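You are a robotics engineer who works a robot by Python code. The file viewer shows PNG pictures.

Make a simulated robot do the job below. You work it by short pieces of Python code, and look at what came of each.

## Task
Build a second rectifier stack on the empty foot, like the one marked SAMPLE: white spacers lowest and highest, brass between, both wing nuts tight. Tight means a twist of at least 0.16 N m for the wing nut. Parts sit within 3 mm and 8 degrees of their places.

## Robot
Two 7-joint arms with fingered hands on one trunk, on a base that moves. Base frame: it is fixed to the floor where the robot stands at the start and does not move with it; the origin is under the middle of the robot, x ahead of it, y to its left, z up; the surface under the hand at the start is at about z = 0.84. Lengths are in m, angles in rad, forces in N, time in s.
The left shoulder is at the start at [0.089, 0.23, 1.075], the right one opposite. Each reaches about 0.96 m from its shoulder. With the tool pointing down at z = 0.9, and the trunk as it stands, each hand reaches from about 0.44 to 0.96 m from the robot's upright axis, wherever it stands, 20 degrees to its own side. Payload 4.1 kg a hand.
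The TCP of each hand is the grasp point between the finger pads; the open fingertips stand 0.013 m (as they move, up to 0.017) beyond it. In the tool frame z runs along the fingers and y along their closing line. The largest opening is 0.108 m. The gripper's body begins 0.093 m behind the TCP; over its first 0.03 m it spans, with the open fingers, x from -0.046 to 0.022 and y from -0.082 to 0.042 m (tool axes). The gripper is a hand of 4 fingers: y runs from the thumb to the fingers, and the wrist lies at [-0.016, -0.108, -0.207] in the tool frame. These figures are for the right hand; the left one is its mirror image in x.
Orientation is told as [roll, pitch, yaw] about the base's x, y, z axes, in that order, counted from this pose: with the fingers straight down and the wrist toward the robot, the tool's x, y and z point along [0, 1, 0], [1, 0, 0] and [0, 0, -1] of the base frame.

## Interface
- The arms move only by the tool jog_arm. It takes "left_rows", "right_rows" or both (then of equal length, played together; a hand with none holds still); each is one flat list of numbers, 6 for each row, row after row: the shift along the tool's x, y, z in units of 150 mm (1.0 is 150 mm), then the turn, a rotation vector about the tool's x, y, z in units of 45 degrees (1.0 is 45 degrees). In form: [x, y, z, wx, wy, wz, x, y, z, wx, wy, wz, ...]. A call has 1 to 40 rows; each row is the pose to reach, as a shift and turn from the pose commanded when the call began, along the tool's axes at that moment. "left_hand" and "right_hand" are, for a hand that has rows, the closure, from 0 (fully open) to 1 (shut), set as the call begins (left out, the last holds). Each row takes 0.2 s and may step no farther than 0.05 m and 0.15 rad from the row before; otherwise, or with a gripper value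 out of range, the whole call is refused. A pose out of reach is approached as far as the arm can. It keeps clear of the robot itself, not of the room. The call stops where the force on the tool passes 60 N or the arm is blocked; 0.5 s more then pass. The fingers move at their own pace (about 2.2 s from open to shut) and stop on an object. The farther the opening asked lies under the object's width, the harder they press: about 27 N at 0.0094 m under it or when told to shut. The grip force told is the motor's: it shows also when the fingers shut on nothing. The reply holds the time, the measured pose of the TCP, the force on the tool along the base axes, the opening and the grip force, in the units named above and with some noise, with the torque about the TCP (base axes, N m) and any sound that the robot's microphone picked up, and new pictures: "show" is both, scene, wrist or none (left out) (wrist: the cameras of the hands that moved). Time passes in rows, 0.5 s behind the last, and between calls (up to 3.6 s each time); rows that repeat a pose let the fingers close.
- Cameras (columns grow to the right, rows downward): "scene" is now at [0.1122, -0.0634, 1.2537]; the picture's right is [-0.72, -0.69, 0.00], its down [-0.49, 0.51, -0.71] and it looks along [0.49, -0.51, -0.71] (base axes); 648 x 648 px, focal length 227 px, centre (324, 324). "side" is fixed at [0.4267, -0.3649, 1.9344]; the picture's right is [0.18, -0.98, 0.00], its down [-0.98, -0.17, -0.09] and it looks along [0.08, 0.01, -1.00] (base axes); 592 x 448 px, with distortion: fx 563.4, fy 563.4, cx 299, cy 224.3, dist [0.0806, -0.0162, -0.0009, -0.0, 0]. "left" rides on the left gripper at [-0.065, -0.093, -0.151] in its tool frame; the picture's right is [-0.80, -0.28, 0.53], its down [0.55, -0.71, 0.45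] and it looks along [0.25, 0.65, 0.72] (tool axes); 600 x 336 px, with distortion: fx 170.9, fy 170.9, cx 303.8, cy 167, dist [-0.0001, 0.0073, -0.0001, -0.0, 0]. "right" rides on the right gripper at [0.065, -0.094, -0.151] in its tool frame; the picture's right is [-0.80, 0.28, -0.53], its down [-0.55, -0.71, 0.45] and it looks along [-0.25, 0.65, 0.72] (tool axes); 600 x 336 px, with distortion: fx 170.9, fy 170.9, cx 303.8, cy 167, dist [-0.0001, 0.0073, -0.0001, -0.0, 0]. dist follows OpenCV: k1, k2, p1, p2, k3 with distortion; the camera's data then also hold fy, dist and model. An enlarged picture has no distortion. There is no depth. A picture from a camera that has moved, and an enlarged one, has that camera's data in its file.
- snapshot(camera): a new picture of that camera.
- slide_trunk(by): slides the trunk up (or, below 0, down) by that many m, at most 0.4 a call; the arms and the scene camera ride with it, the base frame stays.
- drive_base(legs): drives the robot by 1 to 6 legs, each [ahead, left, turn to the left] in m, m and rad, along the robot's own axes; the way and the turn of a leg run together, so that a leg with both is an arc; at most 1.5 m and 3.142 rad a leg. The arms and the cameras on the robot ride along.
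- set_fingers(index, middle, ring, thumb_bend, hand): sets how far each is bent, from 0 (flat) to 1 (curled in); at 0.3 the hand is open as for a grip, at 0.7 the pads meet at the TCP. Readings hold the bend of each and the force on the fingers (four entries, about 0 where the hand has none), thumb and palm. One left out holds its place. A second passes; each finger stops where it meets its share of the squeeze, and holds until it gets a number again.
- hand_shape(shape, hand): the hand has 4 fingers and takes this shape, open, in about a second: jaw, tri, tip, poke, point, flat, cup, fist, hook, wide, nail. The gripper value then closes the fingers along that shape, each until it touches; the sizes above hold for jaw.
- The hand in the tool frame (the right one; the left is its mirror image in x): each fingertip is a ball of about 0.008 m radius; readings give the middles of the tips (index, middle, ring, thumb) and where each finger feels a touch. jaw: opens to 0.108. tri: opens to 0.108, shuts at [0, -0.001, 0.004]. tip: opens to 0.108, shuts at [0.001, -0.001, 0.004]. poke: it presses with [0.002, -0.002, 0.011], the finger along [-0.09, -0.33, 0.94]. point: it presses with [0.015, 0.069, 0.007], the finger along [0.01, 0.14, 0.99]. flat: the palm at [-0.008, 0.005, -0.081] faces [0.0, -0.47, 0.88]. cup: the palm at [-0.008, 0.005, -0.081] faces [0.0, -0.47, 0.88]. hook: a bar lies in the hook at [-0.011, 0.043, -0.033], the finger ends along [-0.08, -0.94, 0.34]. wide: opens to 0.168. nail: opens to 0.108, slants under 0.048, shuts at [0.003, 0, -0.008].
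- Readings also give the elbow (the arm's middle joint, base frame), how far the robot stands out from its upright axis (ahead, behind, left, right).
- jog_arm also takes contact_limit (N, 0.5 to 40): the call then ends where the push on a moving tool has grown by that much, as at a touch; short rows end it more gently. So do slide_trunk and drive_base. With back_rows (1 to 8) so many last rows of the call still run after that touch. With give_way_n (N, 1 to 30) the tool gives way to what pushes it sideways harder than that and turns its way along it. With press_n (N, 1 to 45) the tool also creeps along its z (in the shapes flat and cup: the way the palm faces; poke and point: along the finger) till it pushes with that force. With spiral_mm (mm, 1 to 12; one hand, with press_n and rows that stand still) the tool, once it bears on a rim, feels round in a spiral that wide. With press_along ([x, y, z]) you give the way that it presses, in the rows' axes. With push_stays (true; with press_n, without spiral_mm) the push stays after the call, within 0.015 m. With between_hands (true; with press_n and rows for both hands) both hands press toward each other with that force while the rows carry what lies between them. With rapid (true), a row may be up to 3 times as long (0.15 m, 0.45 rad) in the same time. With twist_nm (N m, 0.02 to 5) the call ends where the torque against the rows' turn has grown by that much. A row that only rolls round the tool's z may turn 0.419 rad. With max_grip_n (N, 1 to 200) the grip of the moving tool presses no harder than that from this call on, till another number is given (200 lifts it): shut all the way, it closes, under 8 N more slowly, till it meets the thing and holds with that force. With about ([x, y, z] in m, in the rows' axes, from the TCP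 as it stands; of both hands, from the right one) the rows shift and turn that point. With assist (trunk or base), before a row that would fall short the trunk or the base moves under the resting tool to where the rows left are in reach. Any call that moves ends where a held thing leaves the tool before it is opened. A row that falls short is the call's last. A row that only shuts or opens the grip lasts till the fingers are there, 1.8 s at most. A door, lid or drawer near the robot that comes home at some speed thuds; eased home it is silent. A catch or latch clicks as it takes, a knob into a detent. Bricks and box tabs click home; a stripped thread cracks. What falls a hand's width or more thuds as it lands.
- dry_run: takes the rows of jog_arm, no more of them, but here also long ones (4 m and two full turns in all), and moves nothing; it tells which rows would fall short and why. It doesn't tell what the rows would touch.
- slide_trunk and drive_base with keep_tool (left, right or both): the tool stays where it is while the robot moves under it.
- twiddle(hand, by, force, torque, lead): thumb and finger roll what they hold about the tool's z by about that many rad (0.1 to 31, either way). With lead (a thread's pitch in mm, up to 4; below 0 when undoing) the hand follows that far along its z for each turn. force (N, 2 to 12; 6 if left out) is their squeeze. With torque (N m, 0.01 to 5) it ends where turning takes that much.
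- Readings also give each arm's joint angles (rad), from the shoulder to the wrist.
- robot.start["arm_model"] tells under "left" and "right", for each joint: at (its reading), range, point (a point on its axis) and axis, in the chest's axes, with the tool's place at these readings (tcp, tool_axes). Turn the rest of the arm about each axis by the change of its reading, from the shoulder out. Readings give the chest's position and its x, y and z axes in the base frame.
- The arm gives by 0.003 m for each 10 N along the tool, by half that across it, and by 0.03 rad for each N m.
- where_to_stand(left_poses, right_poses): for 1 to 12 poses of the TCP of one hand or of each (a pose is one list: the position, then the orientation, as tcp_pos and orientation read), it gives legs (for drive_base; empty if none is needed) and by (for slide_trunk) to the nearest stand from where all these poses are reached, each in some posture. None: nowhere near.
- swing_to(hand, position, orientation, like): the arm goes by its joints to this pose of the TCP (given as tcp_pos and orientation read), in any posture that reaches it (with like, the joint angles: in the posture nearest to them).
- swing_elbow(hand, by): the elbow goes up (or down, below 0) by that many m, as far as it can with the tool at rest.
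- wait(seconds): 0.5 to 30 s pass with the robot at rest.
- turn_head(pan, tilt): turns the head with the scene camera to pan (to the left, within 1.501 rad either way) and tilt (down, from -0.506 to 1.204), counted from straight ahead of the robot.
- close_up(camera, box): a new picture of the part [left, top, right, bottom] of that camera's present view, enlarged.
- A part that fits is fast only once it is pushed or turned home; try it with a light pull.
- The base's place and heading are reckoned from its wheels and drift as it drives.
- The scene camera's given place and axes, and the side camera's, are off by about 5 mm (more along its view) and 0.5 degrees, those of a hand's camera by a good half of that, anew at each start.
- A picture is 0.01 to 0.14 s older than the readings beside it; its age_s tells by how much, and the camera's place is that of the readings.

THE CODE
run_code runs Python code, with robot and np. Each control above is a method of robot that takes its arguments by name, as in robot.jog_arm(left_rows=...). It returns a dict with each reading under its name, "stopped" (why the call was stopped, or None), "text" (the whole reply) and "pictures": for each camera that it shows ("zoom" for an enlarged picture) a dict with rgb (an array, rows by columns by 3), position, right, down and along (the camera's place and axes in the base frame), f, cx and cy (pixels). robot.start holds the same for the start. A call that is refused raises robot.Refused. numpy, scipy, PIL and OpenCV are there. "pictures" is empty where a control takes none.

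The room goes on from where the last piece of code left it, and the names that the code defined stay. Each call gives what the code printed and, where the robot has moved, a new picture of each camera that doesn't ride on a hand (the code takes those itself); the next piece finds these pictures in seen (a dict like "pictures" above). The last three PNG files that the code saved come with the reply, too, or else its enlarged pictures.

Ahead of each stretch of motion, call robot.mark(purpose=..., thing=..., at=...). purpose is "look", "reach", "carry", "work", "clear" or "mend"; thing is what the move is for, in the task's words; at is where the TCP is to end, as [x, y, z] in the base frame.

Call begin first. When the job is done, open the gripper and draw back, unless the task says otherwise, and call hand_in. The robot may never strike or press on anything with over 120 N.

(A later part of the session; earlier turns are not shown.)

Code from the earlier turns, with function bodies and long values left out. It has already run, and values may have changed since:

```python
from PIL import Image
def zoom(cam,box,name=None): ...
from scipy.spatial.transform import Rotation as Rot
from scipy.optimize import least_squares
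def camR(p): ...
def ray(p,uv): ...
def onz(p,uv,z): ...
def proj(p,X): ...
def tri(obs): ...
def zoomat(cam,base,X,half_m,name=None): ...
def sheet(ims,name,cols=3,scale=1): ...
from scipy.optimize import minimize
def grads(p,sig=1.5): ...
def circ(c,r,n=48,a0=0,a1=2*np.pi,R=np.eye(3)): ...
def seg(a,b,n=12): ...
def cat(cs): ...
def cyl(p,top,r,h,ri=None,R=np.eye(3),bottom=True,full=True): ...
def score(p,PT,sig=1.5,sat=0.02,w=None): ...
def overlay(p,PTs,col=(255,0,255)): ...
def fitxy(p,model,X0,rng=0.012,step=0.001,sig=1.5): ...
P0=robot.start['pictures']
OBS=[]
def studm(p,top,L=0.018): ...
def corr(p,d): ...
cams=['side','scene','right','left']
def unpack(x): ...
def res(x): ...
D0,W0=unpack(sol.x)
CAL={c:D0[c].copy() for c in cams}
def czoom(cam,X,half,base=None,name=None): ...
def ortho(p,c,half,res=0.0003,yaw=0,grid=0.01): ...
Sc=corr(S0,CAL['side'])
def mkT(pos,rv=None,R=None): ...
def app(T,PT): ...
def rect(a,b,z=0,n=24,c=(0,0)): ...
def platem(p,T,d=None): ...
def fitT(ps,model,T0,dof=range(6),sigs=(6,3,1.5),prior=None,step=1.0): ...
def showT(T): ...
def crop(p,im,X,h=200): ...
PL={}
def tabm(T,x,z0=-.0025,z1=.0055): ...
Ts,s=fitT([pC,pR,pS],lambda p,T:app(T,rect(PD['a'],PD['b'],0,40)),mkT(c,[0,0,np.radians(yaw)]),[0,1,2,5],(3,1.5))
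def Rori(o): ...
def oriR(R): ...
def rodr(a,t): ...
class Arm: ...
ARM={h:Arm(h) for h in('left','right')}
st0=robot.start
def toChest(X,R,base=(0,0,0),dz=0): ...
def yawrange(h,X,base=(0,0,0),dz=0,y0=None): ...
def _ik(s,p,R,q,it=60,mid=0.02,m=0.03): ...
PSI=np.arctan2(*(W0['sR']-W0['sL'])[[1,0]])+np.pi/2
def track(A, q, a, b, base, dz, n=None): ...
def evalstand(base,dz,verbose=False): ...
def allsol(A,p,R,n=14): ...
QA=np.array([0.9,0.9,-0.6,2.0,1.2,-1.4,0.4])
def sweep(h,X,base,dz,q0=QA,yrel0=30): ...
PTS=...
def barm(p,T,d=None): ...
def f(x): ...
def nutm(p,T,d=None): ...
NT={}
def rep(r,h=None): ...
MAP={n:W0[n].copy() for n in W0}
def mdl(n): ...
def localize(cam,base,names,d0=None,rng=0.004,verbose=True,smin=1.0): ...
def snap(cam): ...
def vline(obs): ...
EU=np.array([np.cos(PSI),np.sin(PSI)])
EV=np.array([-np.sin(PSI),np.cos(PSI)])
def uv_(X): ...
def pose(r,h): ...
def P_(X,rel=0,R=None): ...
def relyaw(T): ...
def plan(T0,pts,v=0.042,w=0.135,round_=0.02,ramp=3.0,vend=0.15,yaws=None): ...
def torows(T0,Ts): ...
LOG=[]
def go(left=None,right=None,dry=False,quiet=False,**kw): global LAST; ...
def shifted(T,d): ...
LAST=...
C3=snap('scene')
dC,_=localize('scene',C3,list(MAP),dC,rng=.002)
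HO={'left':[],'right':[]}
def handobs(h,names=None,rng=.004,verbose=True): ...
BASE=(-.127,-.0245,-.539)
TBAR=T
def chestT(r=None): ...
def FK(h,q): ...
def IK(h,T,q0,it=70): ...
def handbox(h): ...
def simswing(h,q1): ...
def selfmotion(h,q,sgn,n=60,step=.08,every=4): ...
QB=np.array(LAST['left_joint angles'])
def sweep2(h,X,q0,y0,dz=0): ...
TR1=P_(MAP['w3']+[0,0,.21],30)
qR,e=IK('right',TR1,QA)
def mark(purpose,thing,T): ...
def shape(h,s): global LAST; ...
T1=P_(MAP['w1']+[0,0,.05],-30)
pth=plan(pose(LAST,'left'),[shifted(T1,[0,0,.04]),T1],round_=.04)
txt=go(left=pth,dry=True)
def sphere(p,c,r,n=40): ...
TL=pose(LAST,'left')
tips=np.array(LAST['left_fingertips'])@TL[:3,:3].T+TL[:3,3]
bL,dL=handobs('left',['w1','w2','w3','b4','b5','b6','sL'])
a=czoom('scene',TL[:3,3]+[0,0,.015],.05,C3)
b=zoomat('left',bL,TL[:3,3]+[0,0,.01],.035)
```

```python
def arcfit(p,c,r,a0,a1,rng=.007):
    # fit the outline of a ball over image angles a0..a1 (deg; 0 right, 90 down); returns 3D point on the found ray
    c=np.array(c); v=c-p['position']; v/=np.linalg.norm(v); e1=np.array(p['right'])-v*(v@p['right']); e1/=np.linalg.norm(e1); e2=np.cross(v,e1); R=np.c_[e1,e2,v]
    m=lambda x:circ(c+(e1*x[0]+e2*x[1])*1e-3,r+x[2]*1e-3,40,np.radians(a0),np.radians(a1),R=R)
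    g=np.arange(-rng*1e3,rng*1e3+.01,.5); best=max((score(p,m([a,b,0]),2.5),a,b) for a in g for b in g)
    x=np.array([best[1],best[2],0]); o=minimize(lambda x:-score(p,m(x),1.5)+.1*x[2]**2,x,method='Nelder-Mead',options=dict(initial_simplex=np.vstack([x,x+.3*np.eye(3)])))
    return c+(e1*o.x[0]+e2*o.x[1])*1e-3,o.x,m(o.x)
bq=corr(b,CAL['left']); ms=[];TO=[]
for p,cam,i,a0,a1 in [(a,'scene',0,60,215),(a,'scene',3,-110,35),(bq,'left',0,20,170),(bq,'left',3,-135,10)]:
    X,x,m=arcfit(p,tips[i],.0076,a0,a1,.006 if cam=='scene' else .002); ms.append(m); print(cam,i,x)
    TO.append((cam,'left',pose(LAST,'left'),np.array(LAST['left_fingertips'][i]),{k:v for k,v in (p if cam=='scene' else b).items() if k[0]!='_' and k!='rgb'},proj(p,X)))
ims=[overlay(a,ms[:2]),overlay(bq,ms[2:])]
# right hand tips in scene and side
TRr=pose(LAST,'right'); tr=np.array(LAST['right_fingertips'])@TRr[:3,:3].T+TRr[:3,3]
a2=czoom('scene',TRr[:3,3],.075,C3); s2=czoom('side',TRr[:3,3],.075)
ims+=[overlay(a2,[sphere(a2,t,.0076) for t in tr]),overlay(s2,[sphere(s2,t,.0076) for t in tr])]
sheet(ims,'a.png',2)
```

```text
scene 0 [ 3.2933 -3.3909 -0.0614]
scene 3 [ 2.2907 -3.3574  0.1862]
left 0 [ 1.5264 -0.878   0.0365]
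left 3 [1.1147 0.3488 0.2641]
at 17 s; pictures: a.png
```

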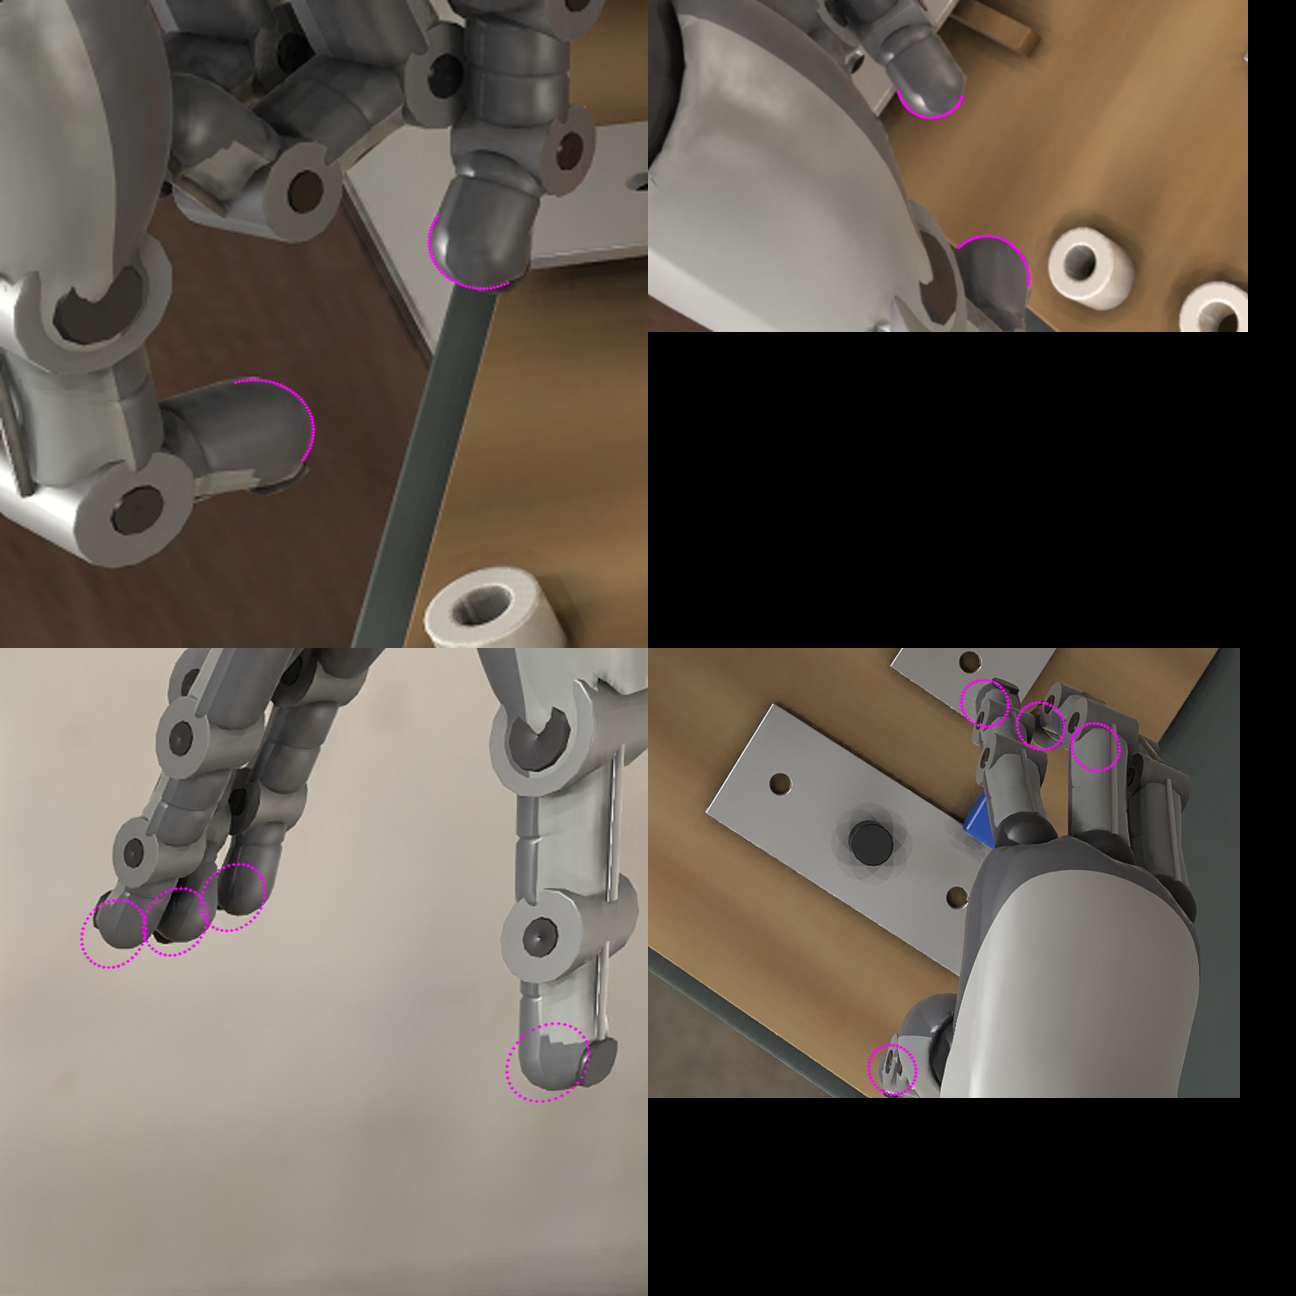

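```python
for k in range(4):
    r=robot.snapshot(camera='left'); p=r['pictures']['left']; print(p['position'],p['right'],p['along'],r.get('left_tcp_pos'),r.get('left_orientation'),r.get('time'))
print(r.keys())
print(bL['position'],bL['right'],bL['along'])
CAMT={'left':mkT([-0.065,-0.093,-0.151]),'right':mkT([0.065,-0.094,-0.151])}
for h in HO:
    for bb,obs,T in HO[h]:
        D=np.linalg.inv(T)@mkT(bb['position'],R=camR(bb)); print(h,D[:3,3],np.degrees(Rot.from_matrix(D[:3,:3]).as_rotvec()))
for h in HO:
    D=np.linalg.inv(pose(st0,h))@mkT(P0[h]['position'],R=camR(P0[h])); print(h,D[:3,3],np.degrees(Rot.from_matrix(D[:3,:3]).as_rotvec()))
```

```text
[ 0.3457 -0.045   1.0662] [-0.8122 -0.2455 -0.5292] [ 0.5831 -0.3755 -0.7205] None None None
[ 0.3457 -0.045   1.0662] [-0.8122 -0.2455 -0.5292] [ 0.5831 -0.3755 -0.7205] None None None
[ 0.3457 -0.045   1.0662] [-0.8122 -0.2455 -0.5292] [ 0.5831 -0.3755 -0.7205] None None None
[ 0.3457 -0.045   1.0662] [-0.8122 -0.2455 -0.5292] [ 0.5831 -0.3755 -0.7205] None None None
dict_keys(['stopped', 'text', 'taken', 'pictures'])
[ 0.3457 -0.045   1.0662] [-0.8122 -0.2455 -0.5292] [ 0.5831 -0.3755 -0.7205]
Traceback (most recent call last):
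  File "code39", line 6, in <module>
    CAMT={'left':mkT([-0.065,-0.093,-0.151]),'right':mkT([0.065,-0.094,-0.151])}
                 ~~~^^^^^^^^^^^^^^^^^^^^^^^^
  File "code12", line 3, in mkT
    T=np.eye(4); T[:3,3]=pos; T[:3,:3]=R if R is not None else Rot.from_rotvec(rv).as_matrix(); return T
                                                               ~~~~~~~~~~~~~~~^^^^
ValueError: Expected `rot_vec` to have shape (3,) or (N, 3), got ()
at 17 s; pictures: none, as the robot has not moved
```

```python
for h in HO:
    for bb,obs,T in HO[h]:
        D=np.linalg.inv(T)@mkT(bb['position'],R=camR(bb)); print(h,D[:3,3],np.degrees(Rot.from_matrix(D[:3,:3]).as_rotvec()))
for h in HO:
    D=np.linalg.inv(pose(st0,h))@mkT(P0[h]['position'],R=camR(P0[h])); print(h,D[:3,3],np.degrees(Rot.from_matrix(D[:3,:3]).as_rotvec()))
C4=snap('scene'); print(C4['position'],C3['position'],C4['right'],C3['right'],C4['along'],C3['along'])
d4,_=localize('scene',C4,list(MAP),dC,rng=.002)
```

```text
left [-0.0648 -0.0929 -0.1509] [ -34.1962  -48.0664 -141.3593]
left [-0.0659 -0.0936 -0.1509] [ -34.371   -48.1022 -141.2451]
right [ 0.0665 -0.0928 -0.1502] [-34.3479  48.2099 141.307 ]
left [-0.0667 -0.0961 -0.1508] [ -34.3548  -48.0843 -141.3398]
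right [ 0.0639 -0.0934 -0.1475] [-34.4578  48.1473 141.2857]
[-0.013  -0.1025  1.2597] [-0.0124 -0.1032  1.2584] [-0.596  -0.803   0.0007] [-0.5961 -0.8029  0.0006] [ 0.601  -0.4467 -0.6627] [ 0.6006 -0.4464 -0.6633]
scene d [-3.5876 -2.6362  6.8601] [-0.4111 -0.1284  0.0012] {'w1': (0.05, 1.7), 'w2': (0.03, 1.63), 'w3': (0.02, 1.19), 'w4': (0.03, 1.72), 'b1': (0.01, 1.52), 'b2': (0.02, 1.52), 'b3': (0.08, 1.33), 'b4': (0.06, 1.36), 'b5': (0.08, 1.42), 'b6': (0.05, 1.45), 'b7': (0.02, 1.43), 'b8': (0.04, 1.31), 'sL': (0.02, 1.43), 'sR': (0.01, 1.77), 'sS': (0.11, 1.47)}
at 17 s; pictures: 308_zoom.png, 309_zoom.png, 310_zoom.png
```

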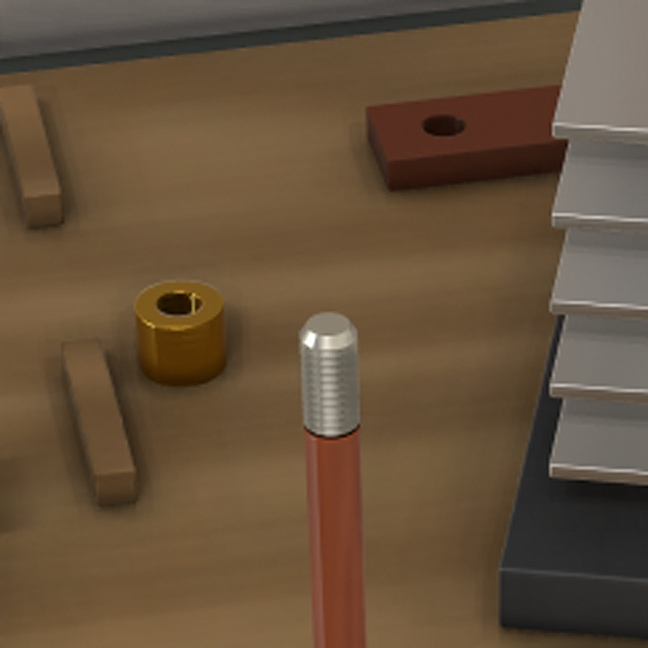

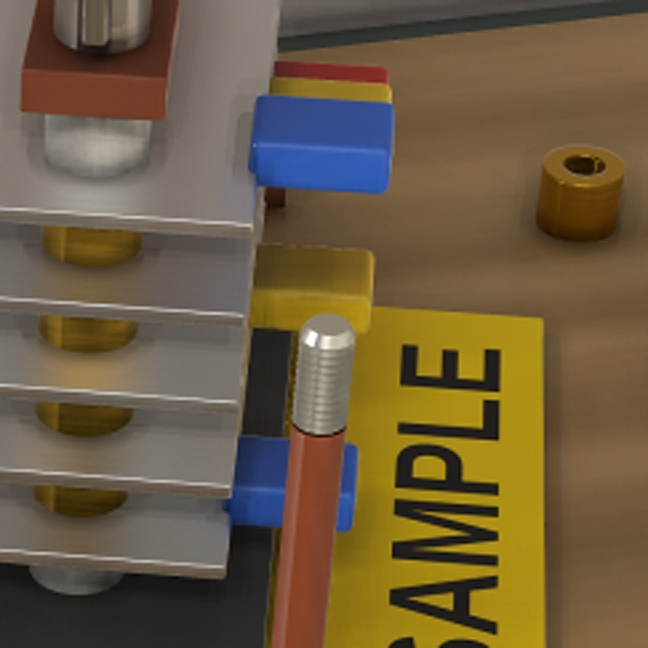

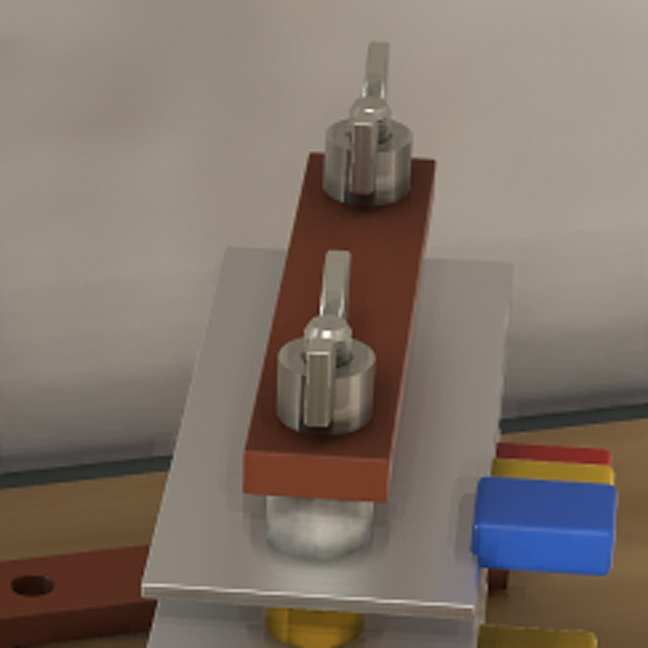

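```python
def strip(p): return {k:v for k,v in p.items() if k[0]!='_' and k!='rgb'}
def camT(p): return mkT(p['position'],R=camR(p))
def withT(p,T):
    q=dict(p); q['position']=T[:3,3].copy(); q['right'],q['down'],q['along']=T[:3,:3].T; return q
def dT(d): return mkT(d[:3],d[3:])
INTR={c:strip(P0[c]) for c in cams}; INTR['scene']['dist']=None
SIZE={c:P0[c]['rgb'].shape[:2] for c in cams}
CT={'side':camT(Sc),'scene':camT(corr(C4,d4))}
M0={'left':mkT([-.065,-.093,-.151],np.radians([-34.31,-48.08,-141.31])),'right':mkT([.065,-.094,-.151],np.radians([-34.40,48.18,141.30]))}
FO=[]  # (hand, tcp pose, [(X map, uv)], before_drive)
for h in HO:
    FO.append((h,pose(st0,h),[(W0[n].copy(),uv) for c,n,uv,_ in OBS if c==h],True))
    for bb,obs,T in HO[h]: FO.append((h,T,[(X,uv) for n,uv,X,s in obs],False))
def dirc(p,uv): return camR(p).T@ray(p,uv)[1]
TIPO=[]  # (cam, hand, tcp, tip in tool, dir in cam, cam pose or None)
for cam,h,T,t,p,uv in TO: TIPO.append((cam,h,T,t,dirc(p,uv),CT['scene'].copy() if cam=='scene' else None))
ms=[]
for i,a0,a1 in [(0,-10,150),(2,10,150),(3,70,190)]:
    X,x,m=arcfit(a2,tr[i],.0062 if i!=3 else .0066,a0,a1,.005); ms.append(m); print(i,x)
Image.fromarray(overlay(a2,ms)).save('a.png')
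C0=np.array([.45,-.38,.87])
def Sfun(x):
    R=Rot.from_rotvec([0,0,x[3]]).as_matrix(); return lambda X:(np.array(X)-C0)@R.T*(1+x[4])+C0+x[:3], R
def calres(x):
    S,R=Sfun(x[:5]); S0,_=Sfun(x[:5]+np.array([x[5],x[6],0,x[7],0])); M={'left':M0['left']@dT(x[8:14]),'right':M0['right']@dT(x[14:20])}; r=[]
    for k,(h,T,obs,pre) in enumerate(FO):
        n=x[20+6*k:26+6*k]; c=withT(INTR[h],T@dT(n)@M[h])
        for X,uv in obs: r+=list((proj(c,(S0 if pre else S)(X))-uv)/.06)
        r+=list(n/np.array([.0003]*3+[.0018]*3))
    for cam,h,T,t,dr,Tc in TIPO:
        if cam==h: v=np.linalg.inv(M[h])@np.r_[t,1]; v=v[:3]
        else: v=(R@Tc[:3,:3]).T@(T[:3,:3]@t+T[:3,3]-S(Tc[:3,3]))
        r+=list(np.cross(v,dr)/.0005)
    r+=list(x[5:8]/[.003,.003,.005])+list(x[8:20]/np.array(([.003]*3+[.005]*3)*2))+[x[4]/.005]
    return np.array(r)
def calibrate():
    s=least_squares(calres,np.zeros(20+6*len(FO)),loss='soft_l1',x_scale=1e-3); sd=np.sqrt(np.diag(np.linalg.inv(s.jac.T@s.jac)))
    print('S',s.x[:5]*1e3,'+-',sd[:5]*1e3,'pre',s.x[5:8]*1e3); print('ML',s.x[8:14]*1e3,sd[8:14]*1e3); print('MR',s.x[14:20]*1e3,sd[14:20]*1e3); print('nuis',np.round(s.x[20:].reshape(-1,6)*1e3,1)); print('rms',np.sqrt(np.mean(calres(s.x)**2))); return s.x
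xc=calibrate(); print(np.round(calres(xc)[-16-12:-16].reshape(-1,3)*.5,2))
```

```text
0 [ 3.2747 -3.4347  0.7526]
2 [ 2.5619 -2.1367  0.078 ]
3 [ 1.8707 -2.1506  0.8891]
S [ 2.1504  2.484  -2.959   6.4642  3.9516] +- [1.1169 0.662  0.701  2.658  1.875 ] pre [ 1.2646 -1.0682 -4.8023]
ML [-0.1756 -0.7466  3.8091  0.7568 -2.5716 -0.4003] [0.4439 0.5756 1.1418 1.8298 1.951  2.136 ]
MR [-1.9395 -0.4196  1.3361  4.8134  2.0833 -1.483 ] [1.3176 1.1054 1.6372 1.8994 1.7204 2.1941]
nuis [[-0.1 -0.1  0.2  0.7  0.6  0.2]
 [ 0.2  0.  -0.3 -0.9 -0.4  0.4]
 [ 0.   0.1 -0.  -0.   0.  -0.6]
 [ 0.1  0.1  1.2 -0.1 -0.8 -0. ]
 [-0.1 -0.1 -0.7 -0.4  0.5 -0.2]]
rms 1.051283727959168
[[ 0.03  0.44  0.02]
 [-0.09 -0.21 -0.05]
 [ 0.32  0.06  0.01]
 [-0.44 -0.35  0.12]]
at 17 s; pictures: a.png
```

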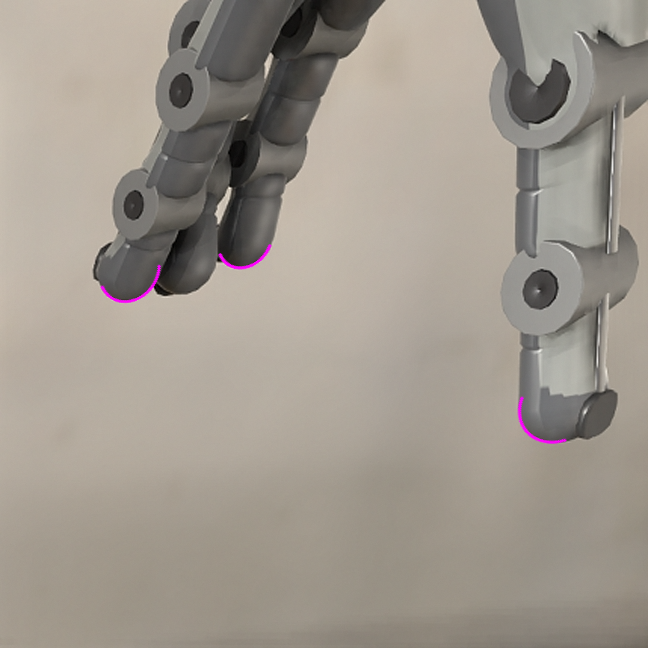

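```python
for i,a0,a1 in [(0,-10,150),(3,70,190)]:
    X,x,m=arcfit(a2,tr[i],.0073,a0,a1,.005); print(i,x)
    TIPO.append(('scene','right',TRr,np.array(LAST['right_fingertips'][i]),dirc(a2,proj(a2,X)),CT['scene'].copy()))
SC=[0.0023]
_calres=calres
def calres(x): return np.r_[_calres(x),(x[4]-SC[0])/.0008]
PRE=np.zeros(3)
def applycal(x):
    global TBAR,Ts,FO,TIPO,PSI,EU,EV
    S,R=Sfun(x[:5]); S0,_=Sfun(x[:5]+np.array([x[5],x[6],0,x[7],0])); ST=lambda T:mkT(S(T[:3,3]),R=R@T[:3,:3])
    for D in (MAP,W0):
        for n in D: D[n]=S(D[n])
    for D in (PL,NT,CT):
        for n in D: D[n]=ST(D[n])
    TBAR=ST(TBAR); Ts=ST(Ts); SC[0]-=x[4]
    FO=[(h,T,[((S0 if pre else S)(X),uv) for X,uv in obs],pre) for h,T,obs,pre in FO]
    TIPO=[(c,h,T,t,dr,None if Tc is None else ST(Tc)) for c,h,T,t,dr,Tc in TIPO]
    M0['left']=M0['left']@dT(x[8:14]); M0['right']=M0['right']@dT(x[14:20]); PSI+=x[3]
    EU=np.array([np.cos(PSI),np.sin(PSI)]);EV=np.array([-np.sin(PSI),np.cos(PSI)])
xc=calibrate(); applycal(xc)
for n,T in PL.items():
    for s,sx in(('a',-.045),('b',.045)): MAP['h'+n+s]=T[:3,3]+T[:3,0]*sx
    MAP['d'+n]=T[:3,3]+T[:3,2]*.008
def mdl(n):
    if n[0]=='h': return lambda p,X:circ(X,.0046,32,R=PL[n[1:-1]][:3,:3])
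    if n[0]=='d': return lambda p,X:cyl(p,X,.009,.008,R=PL[n[1:]][:3,:3])
    if n[0] in 'wb': return lambda p,X:cyl(p,X,.009,.014,.0046)
    if n[:2]=='sS': return lambda p,X:studm(p,X,.004)
    return lambda p,X:studm(p,X,.018)
def cam(c): return withT(INTR[c],CT[c] if c in CT else pose(LAST,c)@M0[c]@HD.get(c,np.eye(4)))
HD={}
def cz(c,X,half):
    b=cam(c); H,W=SIZE[c]; uv=proj(b,X); d=(np.array(X)-b['position'])@b['along']; h=half/d*b['f']; w=h*W/H
    h=min(h,H/2);w=min(w,W/2); u=np.clip(uv[0],w,W-w); v=np.clip(uv[1],h,H-h)
    return withT(zoom(c,[u-w,v-h,u+w,v+h]),camT(b))
def seefeat(c,names,rng=.003,smin=1.15,half=.03):
    b=cam(c); H,W=SIZE[c]; obs=[]
    for n in names:
        X0=MAP[n]; uv=proj(b,X0)
        if (X0-b['position'])@b['along']<.05 or not(8<uv[0]<W-8 and 8<uv[1]<H-8): continue
        p=cz(c,X0,half); X,s=fitxy(p,lambda X:mdl(n)(p,X),X0,rng,0.001 if rng>.002 else .0005)
        if s>smin: obs.append((n,proj(b,X),s,X-X0))
    return obs
def pnp(c,obs,sig=(.001,.002),tol=.25):
    b=cam(c); T=camT(b)
    for it in range(2):
        f=lambda d:np.r_[np.concatenate([(proj(withT(b,T@dT(d)),MAP[o[0]])-o[1])/.06 for o in obs]),d/np.array([sig[0]]*3+[sig[1]]*3)]
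        d=least_squares(f,np.zeros(6),loss='cauchy',x_scale=1e-3).x
        e=[np.linalg.norm(proj(withT(b,T@dT(d)),MAP[o[0]])-o[1]) for o in obs]; obs=[o for o,k in zip(obs,e) if k<tol] or obs
    return d,obs
for h in('left','right'):
    obs=seefeat(h,list(MAP)); d,obs=pnp(h,obs); print(h,d*1e3,[(o[0],np.round(o[3][:2]*1e3,1).tolist()) for o in obs])
    FO.append((h,pose(LAST,h),[(MAP[o[0]].copy(),o[1]) for o in obs],False))
xc=calibrate(); applycal(xc)
print({n:MAP[n] for n in ['w1','sL','sR']},np.degrees(PSI))
```

```text
0 [ 3.1733 -4.0636  0.1659]
3 [ 2.1769 -2.5464  0.6351]
S [ 0.7981  2.9696 -3.1356  1.828   2.7892] +- [0.5361 0.428  0.4942 1.4921 0.8095] pre [ 0.8229 -0.489  -4.5308]
ML [-0.2545 -0.0872  4.0858  2.8715 -0.1522  2.7245] [0.4472 0.4879 0.6368 1.6207 1.5505 1.6034]
MR [-3.9752  0.4049  0.181   2.4563  4.      1.5521] [0.9665 0.6704 0.996  1.5159 1.4999 1.6771]
nuis [[-0.2 -0.2  0.4  1.2  0.4  0.4]
 [ 0.1 -0.  -0.1 -0.8 -0.5  0.6]
 [ 0.1  0.1 -0.1 -0.4  0.2 -0.4]
 [ 0.2  0.2  1.2 -0.2 -0.7  0.1]
 [-0.2 -0.2 -0.7 -0.4  0.5  0.1]]
rms 1.0821041814674093
left [ 0.0264 -0.013  -0.1523  0.634  -1.5343 -0.5322] [('w1', [-0.3, 0.0]), ('w2', [-0.2, 0.1]), ('w3', [-0.6, 0.8]), ('b2', [-1.2, 0.5]), ('b4', [-1.3, 1.1]), ('b6', [-0.6, 0.8]), ('hreda', [-0.8, -0.2]), ('hredb', [-0.8, 0.7]), ('dred', [-0.6, 0.3]), ('hy1a', [-0.6, 0.7]), ('hy1b', [-1.0, 1.0]), ('dy1', [-0.6, 0.7]), ('hy2a', [-0.4, 0.4]), ('hy2b', [-0.3, 0.3]), ('dy2', [-0.3, -0.1])]
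right [ 0.7877 -1.575   0.7195  0.1884 -0.0906  0.002 ] [('w3', [-2.0, 0.1]), ('w4', [-2.3, 0.7]), ('b1', [-2.7, -0.1]), ('b2', [-2.7, -0.1]), ('b3', [-2.6, -0.3]), ('b4', [-2.5, -0.2]), ('b5', [-2.5, 0.2]), ('b7', [-2.4, 0.5]), ('b8', [-2.4, 0.7]), ('sR', [-2.0, 0.2]), ('sS', [-2.4, 0.1]), ('hreda', [-2.6, -0.6]), ('hredb', [-2.3, -0.2]), ('hy1a', [-2.1, -0.0]), ('hy1b', [-2.4, 0.0]), ('dy1', [-2.3, 0.0]), ('hy2a', [-2.1, -0.2]), ('hbl1a', [-2.3, 0.6]), ('hbl1b', [-2.1, 0.4]), ('dbl1', [-2.0, 0.2]), ('hbl2a', [-1.9, 0.6]), ('hbl2b', [-1.9, 0.4]), ('dbl2', [-1.8, 0.3])]
S [-0.1708  0.0922  0.0059 -0.5063 -0.1302] +- [0.514  0.4096 0.4702 1.3679 0.7301] pre [0.9698 0.093  0.6688]
ML [ 0.0675  0.1019 -0.033   0.6299 -0.6528  0.135 ] [0.3993 0.4302 0.5766 1.3358 1.298  1.3721]
MR [ 0.2973 -0.9496  0.277   0.0469  0.2587  0.2658] [0.7023 0.5758 0.7819 1.2592 1.212  1.4201]
nuis [[-0.2 -0.   0.3  0.4  0.5 -0.3]
 [ 0.  -0.1 -0.   0.1 -0.8  1. ]
 [ 0.1  0.1 -0.   0.3  0.1 -0.1]
 [ 0.2  0.   1.6  0.1 -0.7 -0.4]
 [-0.2 -1.4 -0.2 -0.1  0.5  0.3]
 [ 0.1  0.  -0.2 -0.9  0.2 -0.3]
 [ 0.   0.6 -0.1  0.1  0.2  0.1]]
rms 1.1049595893197117
{'w1': array([ 0.4532, -0.0771,  0.8639]), 'sL': array([ 0.3468, -0.3317,  0.988 ]), 'sR': array([ 0.3108, -0.4142,  0.988 ])} -23.552187898896975
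at 17 s; pictures: 352_zoom.png, 353_zoom.png, 354_zoom.png
```

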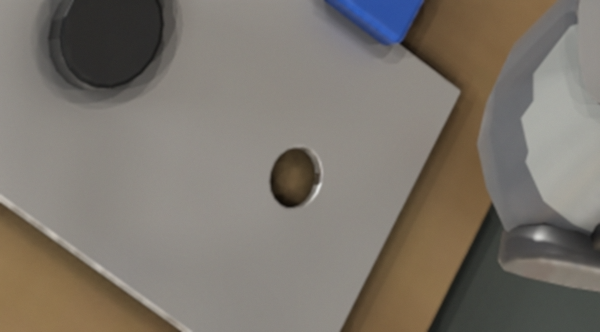

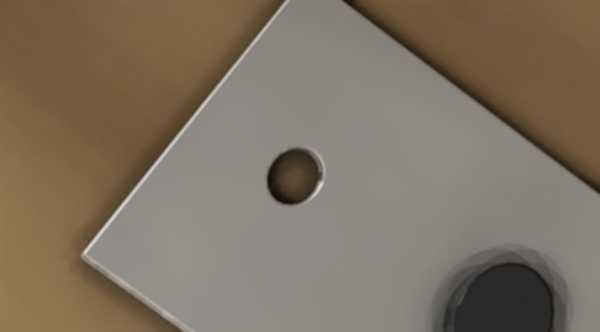

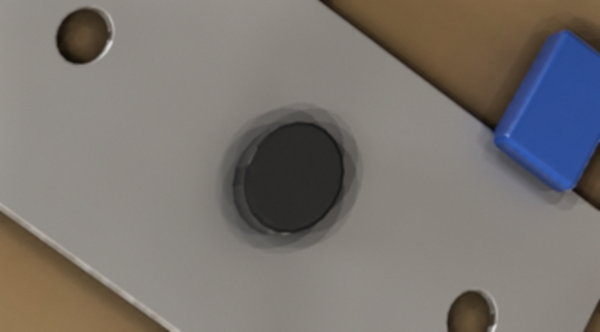

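```python
print(LAST['right_tcp_pos'],LAST['right_orientation'],LAST['robot x, y, heading'],[ (np.round(T[:3,3],4)) for h,T,_,_ in FO])
TL=pose(LAST,'left'); tips=np.array(LAST['left_fingertips'])@TL[:3,:3].T+TL[:3,3]
a=cz('scene',TL[:3,3]-[0,0,.01],.06); b=cz('left',TL[:3,3]-[0,0,.01],.04)
sheet([overlay(p,[sphere(p,t,.0075) for t in tips[[0,3]]]+[mdl('w1')(p,MAP['w1'])]) for p in (a,b)],'a.png',2)
print(TL[:3,3],MAP['w1'],tips)
```

```text
[0.2724, -0.5855, 1.1109] [-0.001, 0.001, -0.224] [-0.1306, -0.0237, -0.541] [array([ 0.6752, -0.037 ,  1.1597]), array([ 0.5377, -0.1597,  1.1603]), array([ 0.4535, -0.0814,  0.9148]), array([ 0.4445, -0.4838,  1.1126]), array([ 0.2738, -0.5863,  1.1108]), array([ 0.4535, -0.0814,  0.9148]), array([ 0.2724, -0.5855,  1.1109])]
[ 0.4535 -0.0814  0.9148] [ 0.4532 -0.0771  0.8639] [[ 0.4676 -0.1012  0.9229]
 [ 0.4589 -0.0722  0.9661]
 [ 0.4704 -0.0584  0.9747]
 [ 0.4397 -0.0628  0.9245]]
at 17 s; pictures: a.png
```

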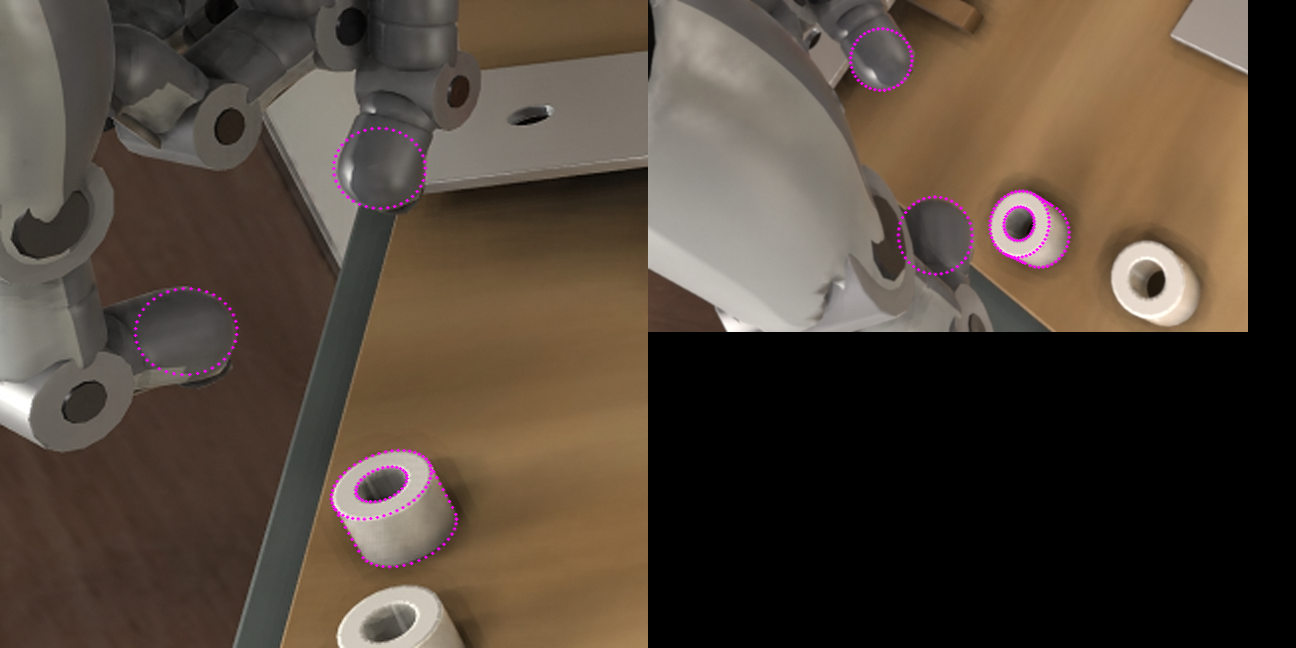

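```python
ZT=MAP['w1'][2]-.014
def Rh(h,rel,tilt=0,pitch=0):
    # tilt: hand leans to its ring-finger side, about the closing line
    s=1 if h=='right' else -1
    return Rori([0,0,PSI+np.radians(rel)])@Rot.from_rotvec([np.radians(pitch),0,0]).as_matrix()@Rot.from_rotvec([0,s*np.radians(tilt),0]).as_matrix()
G0=np.array([0,.0005,-.009])
def at(X,R,G=G0): return mkT(np.array(X)-R@G,R=R)
R=Rh('left',-30,24); print('wrist dir',R@np.array([0,0,-1]),uv_(R@np.array([0,0,-1])))
Xg=np.r_[MAP['w1'][:2],ZT+.0103]; Tg=at(Xg,R)
pth=plan(pose(LAST,'left'),[shifted(Tg,[0,0,.022]),Tg],round_=.012)
Tp=at(MAP['sL']+[0,0,.022],R); 
full=pth+plan(Tg,[shifted(Tg,[0,0,.06]),shifted(Tp,[0,0,.01]),Tp])+plan(Tp,[shifted(Tp,[0,0,-.134])])
print(len(pth),len(full),go(left=full,dry=True))
```

```text
wrist dir [0.3272 0.2416 0.9135] [0.2034 0.3522]
7 26 every row is in reach
left fingertips at the last pose, as now bent (base frame): [[0.359, -0.351, 0.876], [0.364, -0.313, 0.911], [0.377, -0.298, 0.912], [0.331, -0.312, 0.876]]
at 17 s; pictures: scene, side
```

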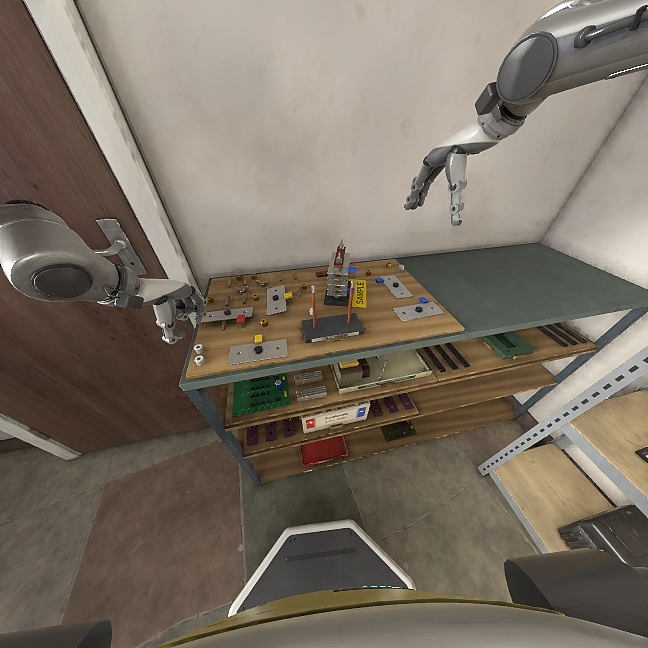

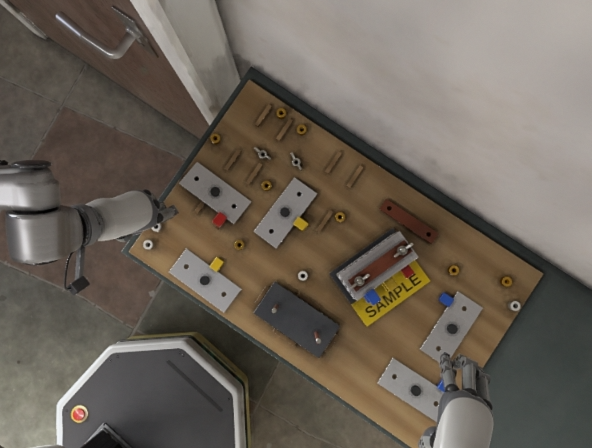

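```python
mark('reach','white spacer',Tg)
r=go(left=pth); print(Tg[:3,3],r['left_fingertips'],r['left_finger forces'])
def tipsW(h): T=pose(LAST,h); return np.array(LAST[h+'_fingertips'])@T[:3,:3].T+T[:3,3]
def look(h,X,half=.045,ms=None,name='a.png',cs=None):
    ps=[cz(c,X,half*(0.8 if c==h else 1)) for c in (cs or ['scene',h,'side'])]
    sheet([overlay(p,ms(p)) if ms else p for p in ps],name,len(ps)); return ps
ps=look('left',Xg,ms=lambda p:[sphere(p,t,.0075) for t in tipsW('left')[[0,3]]]+[mdl('w1')(p,MAP['w1'])],cs=['scene','left'])
```

```text
t 19.5 stopped: None
left pos [0.4493, -0.0789, 0.8534] ori [-23.9   0.1 -53.9] F [-0.9, 0.4, 0.2] M [-0.02, 0.03, -0.03] w 0.033 g 0.1 q [1.162, 1.59, -1.374, 1.967, -1.147, 0.545, -3.021] elb [0.3626, 0.3733, 1.117]
  * left joints allow a turn about the tool's z of : [0.0, -6.283]
  * stops so far : 1
[ 0.45   -0.0789  0.852 ] [[-0.0006, 0.0246, -0.007], [0.0096, -0.0043, -0.0513], [0.027, -0.0086, -0.06], [-0.0001, -0.0232, -0.0097]] [0.0, 0.1, 0.1, 0.0, 0.1, 0.1]
at 20 s; pictures: scene, side, a.png
```

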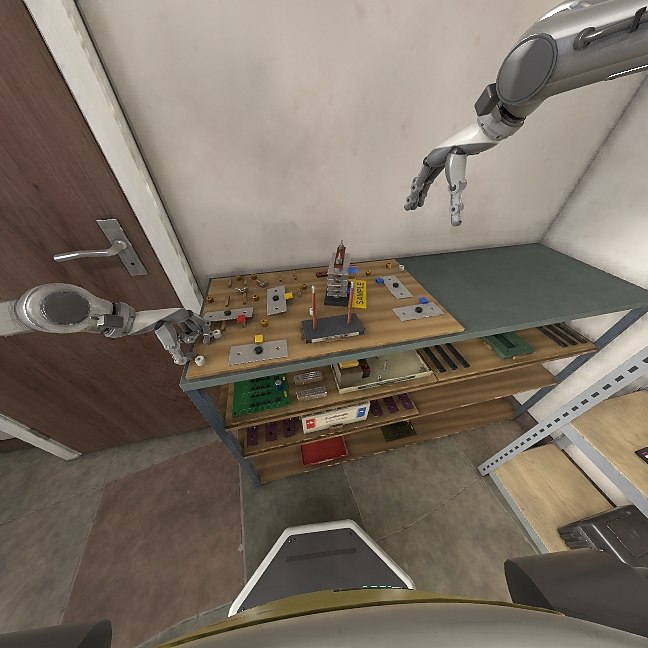

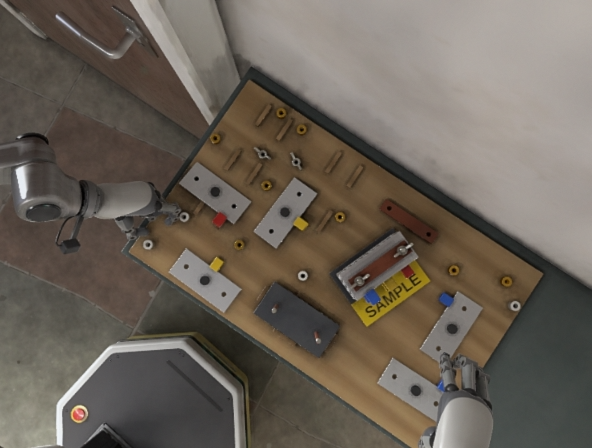

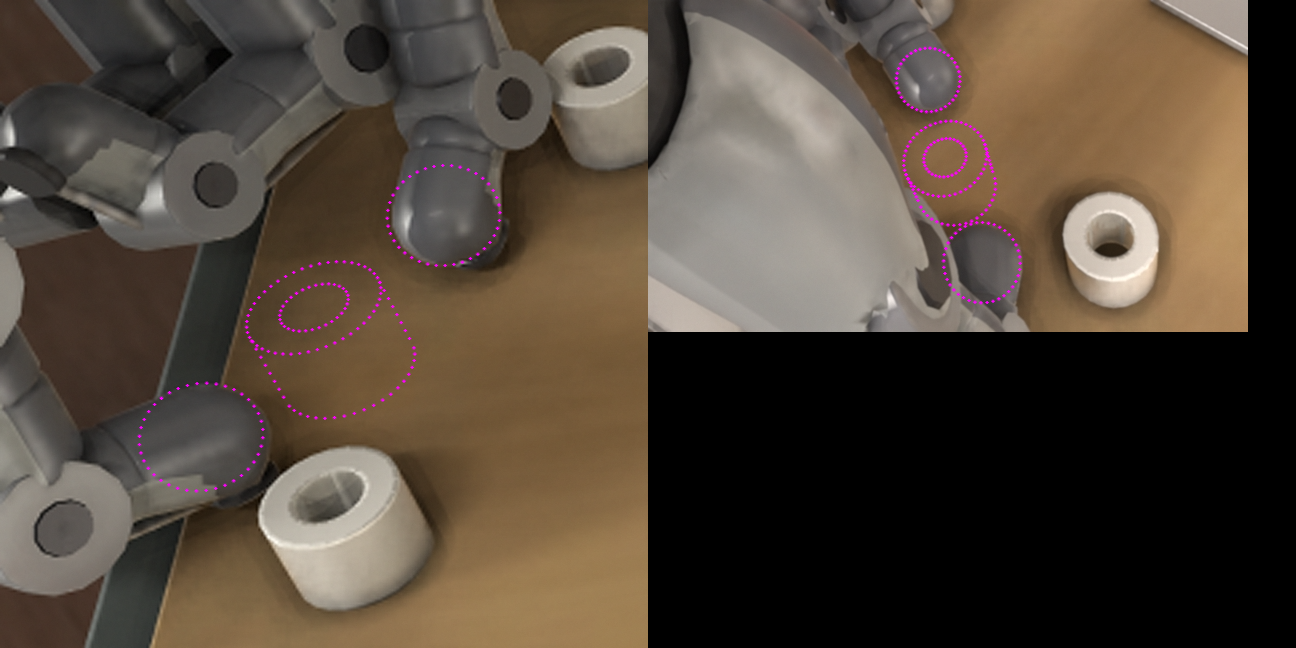

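```python
q=np.array(LOG[-2]['left_joint angles'])
for T in pth:
    q,e=ARM['left'].ik(*(lambda D:(D[:3,3]-[.006,0,-.001],D[:3,:3]))(np.linalg.inv(chestT())@T),q,it=10,m=0)
    print(np.round(T[:3,3],4),np.round(np.degrees(oriR(T[:3,:3])),1),np.round(q,2),round(e,4))
X0=onz(cam('side'),(184,217),ZT+.014); p=cz('side',X0,.03); X,s=fitxy(p,lambda X:mdl('w1')(p,X),X0,.005); print(X,s,uv_(X),X-MAP['w1']); MAP['w1']=X
for o in seefeat('side',['w2','hreda','hredb','hy2a','b6'],.002): print(o[0],o[3]*1e3)
print(LAST['text'])
```

```text
[ 0.4533 -0.0812  0.9122] [ -1.8   0.1 -53.6] [ 1.54  1.57 -1.43  2.1  -1.62  0.87 -2.57] 0.0
[ 0.4527 -0.0808  0.9058] [ -5.5   0.1 -53.6] [ 1.51  1.58 -1.43  2.08 -1.56  0.81 -2.62] 0.0
[ 0.4519 -0.0802  0.8957] [-11.4   0.1 -53.6] [ 1.44  1.6  -1.44  2.05 -1.45  0.72 -2.71] 0.0
[ 0.4509 -0.0795  0.8845] [-17.9   0.  -53.6] [ 1.36  1.61 -1.45  2.01 -1.29  0.63 -2.85] 0.0
[ 0.4501 -0.079   0.8742] [-23.2   0.  -53.6] [ 1.28  1.62 -1.45  1.99 -1.14  0.57 -2.99] 0.0
[ 0.45   -0.0789  0.8573] [-24.    0.  -53.6] [ 1.18  1.6  -1.38  1.98 -1.15  0.55 -3.  ] 0.0
[ 0.45   -0.0789  0.852 ] [-24.    0.  -53.6] [ 1.16  1.59 -1.37  1.98 -1.16  0.54 -3.  ] 0.0
[ 0.4807 -0.1258  0.8639] 2.1179507583670842 [0.491  0.0768] [ 0.0275 -0.0487  0.    ]
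w2 [ 0.0124 -0.0756  0.    ]
hreda [ 0.0188 -0.2083  0.    ]
hredb [-0.1114 -0.1717  0.    ]
hy2a [ 0.027  -0.0794  0.    ]
b6 [ 0.0051 -0.0996  0.    ]
time: 19.5
left_tcp_pos: [0.4493, -0.0789, 0.8534]
left_orientation: [-0.417, 0.001, -0.941]
left_force: [-0.9, 0.4, 0.2]
left_torque: [-0.02, 0.03, -0.03]
left_width: 0.033
left_finger_force: 0.1
left_shape: nail
left_bend: [0.65, 0.93, 0.95, 0.3]
left_finger forces: [0.0, 0.1, 0.1, 0.0, 0.1, 0.1]
left_fingertips: [[-0.0006, 0.0246, -0.007], [0.0096, -0.0043, -0.0513], [0.027, -0.0086, -0.06], [-0.0001, -0.0232, -0.0097]]
left_joint angles: [1.162, 1.59, -1.374, 1.967, -1.147, 0.545, -3.021]
left_elbow: [0.3626, 0.3733, 1.117]
right_tcp_pos: [0.2732, -0.5853, 1.1112]
right_orientation: [-0.003, 0.001, -0.224]
right_force: [0.1, 0.3, 0.4]
right_torque: [0.02, 0.0, 0.0]
right_width: 0.1076
right_finger_force: 0.0
right_shape: jaw
right_bend: [0.3, 0.3, 0.3, 0.3]
right_finger forces: [0.0, 0.0, 0.1, 0.1, 0.0, 0.0]
right_fingertips: [[0.0094, 0.0612, 0.0043], [-0.0104, 0.0617, 0.0038], [-0.0285, 0.0627, 0.0002], [-0.0066, -0.0607, 0.0018]]
right_joint angles: [-0.538, 2.555, 0.794, 1.756, 2.154, -0.799, 0.412]
right_elbow: [-0.175, -0.514, 1.3345]
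left joints allow a turn about the tool's z of: [0.0, -6.283]
trunk travel left (down, up): [-0.55, 0.39]
robot x, y, heading: [-0.1306, -0.0237, -0.541]
stands out: [0.718, 0.289, 0.673, 0.529]
chest position: [-0.1263, -0.0256, 1.0443]
chest axes: [[0.8584, -0.513, -0.0033], [0.513, 0.8584, -0.0006], [0.0032, -0.0012, 1.0]]
head pan, tilt: [-0.099, 0.721]
stops so far: 1
at 20 s; pictures: 366_zoom.png, 367_zoom.png, 368_zoom.png
```

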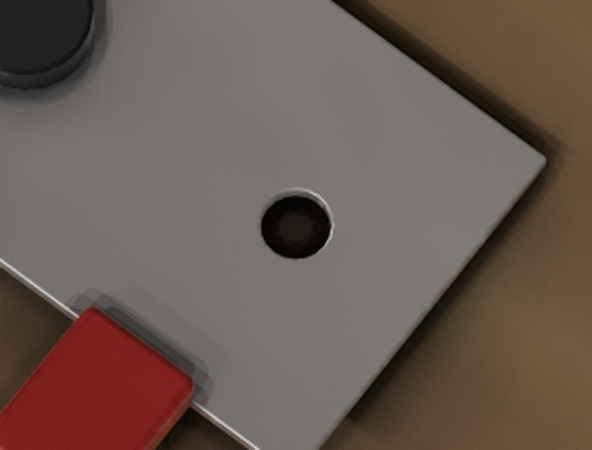

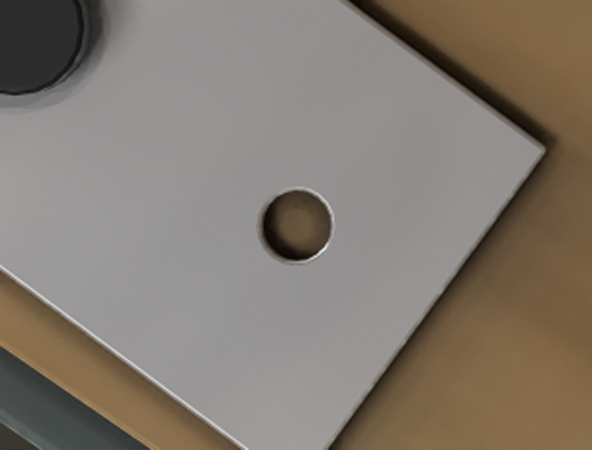

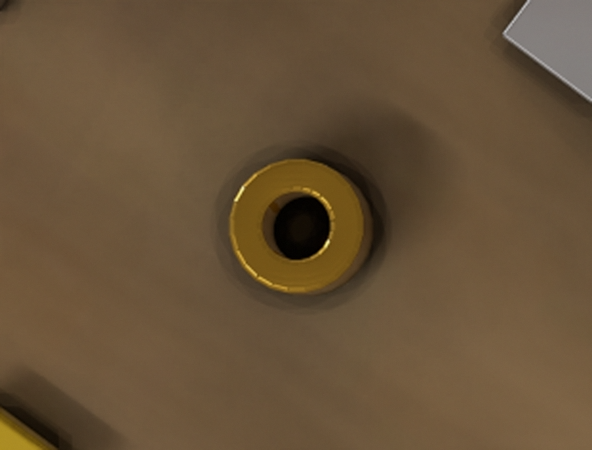

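```python
TL=pose(LAST,'left'); a=cz('scene',TL[:3,3]+TL[:3,:3]@[0,-.04,-.08],.13); s_=cz('side',TL[:3,3]+TL[:3,:3]@[0,-.04,-.08],.12)
def onplane(p,uv,T,x):
    o,d=ray(p,uv); Ti=np.linalg.inv(T); o=Ti[:3,:3]@o+Ti[:3,3]; d=Ti[:3,:3]@d; return o+d*(x-o[0])/d[0]
for n,uv,x in [('thumbIP',(65,528),-.009),('idxDIP',(513,98),-.010),('midDIP',(215,186),.001),('midPIP',(366,48),0)]: print(n,onplane(ps[0],uv,TL,x))
sheet([a,s_],'a.png',2,1.5)
```

```text
thumbIP [-0.009  -0.0481 -0.0179]
idxDIP [-0.01    0.0399 -0.0158]
midDIP [ 0.001   0.0032 -0.0334]
midPIP [ 0.      0.0334 -0.033 ]
at 20 s; pictures: a.png
```

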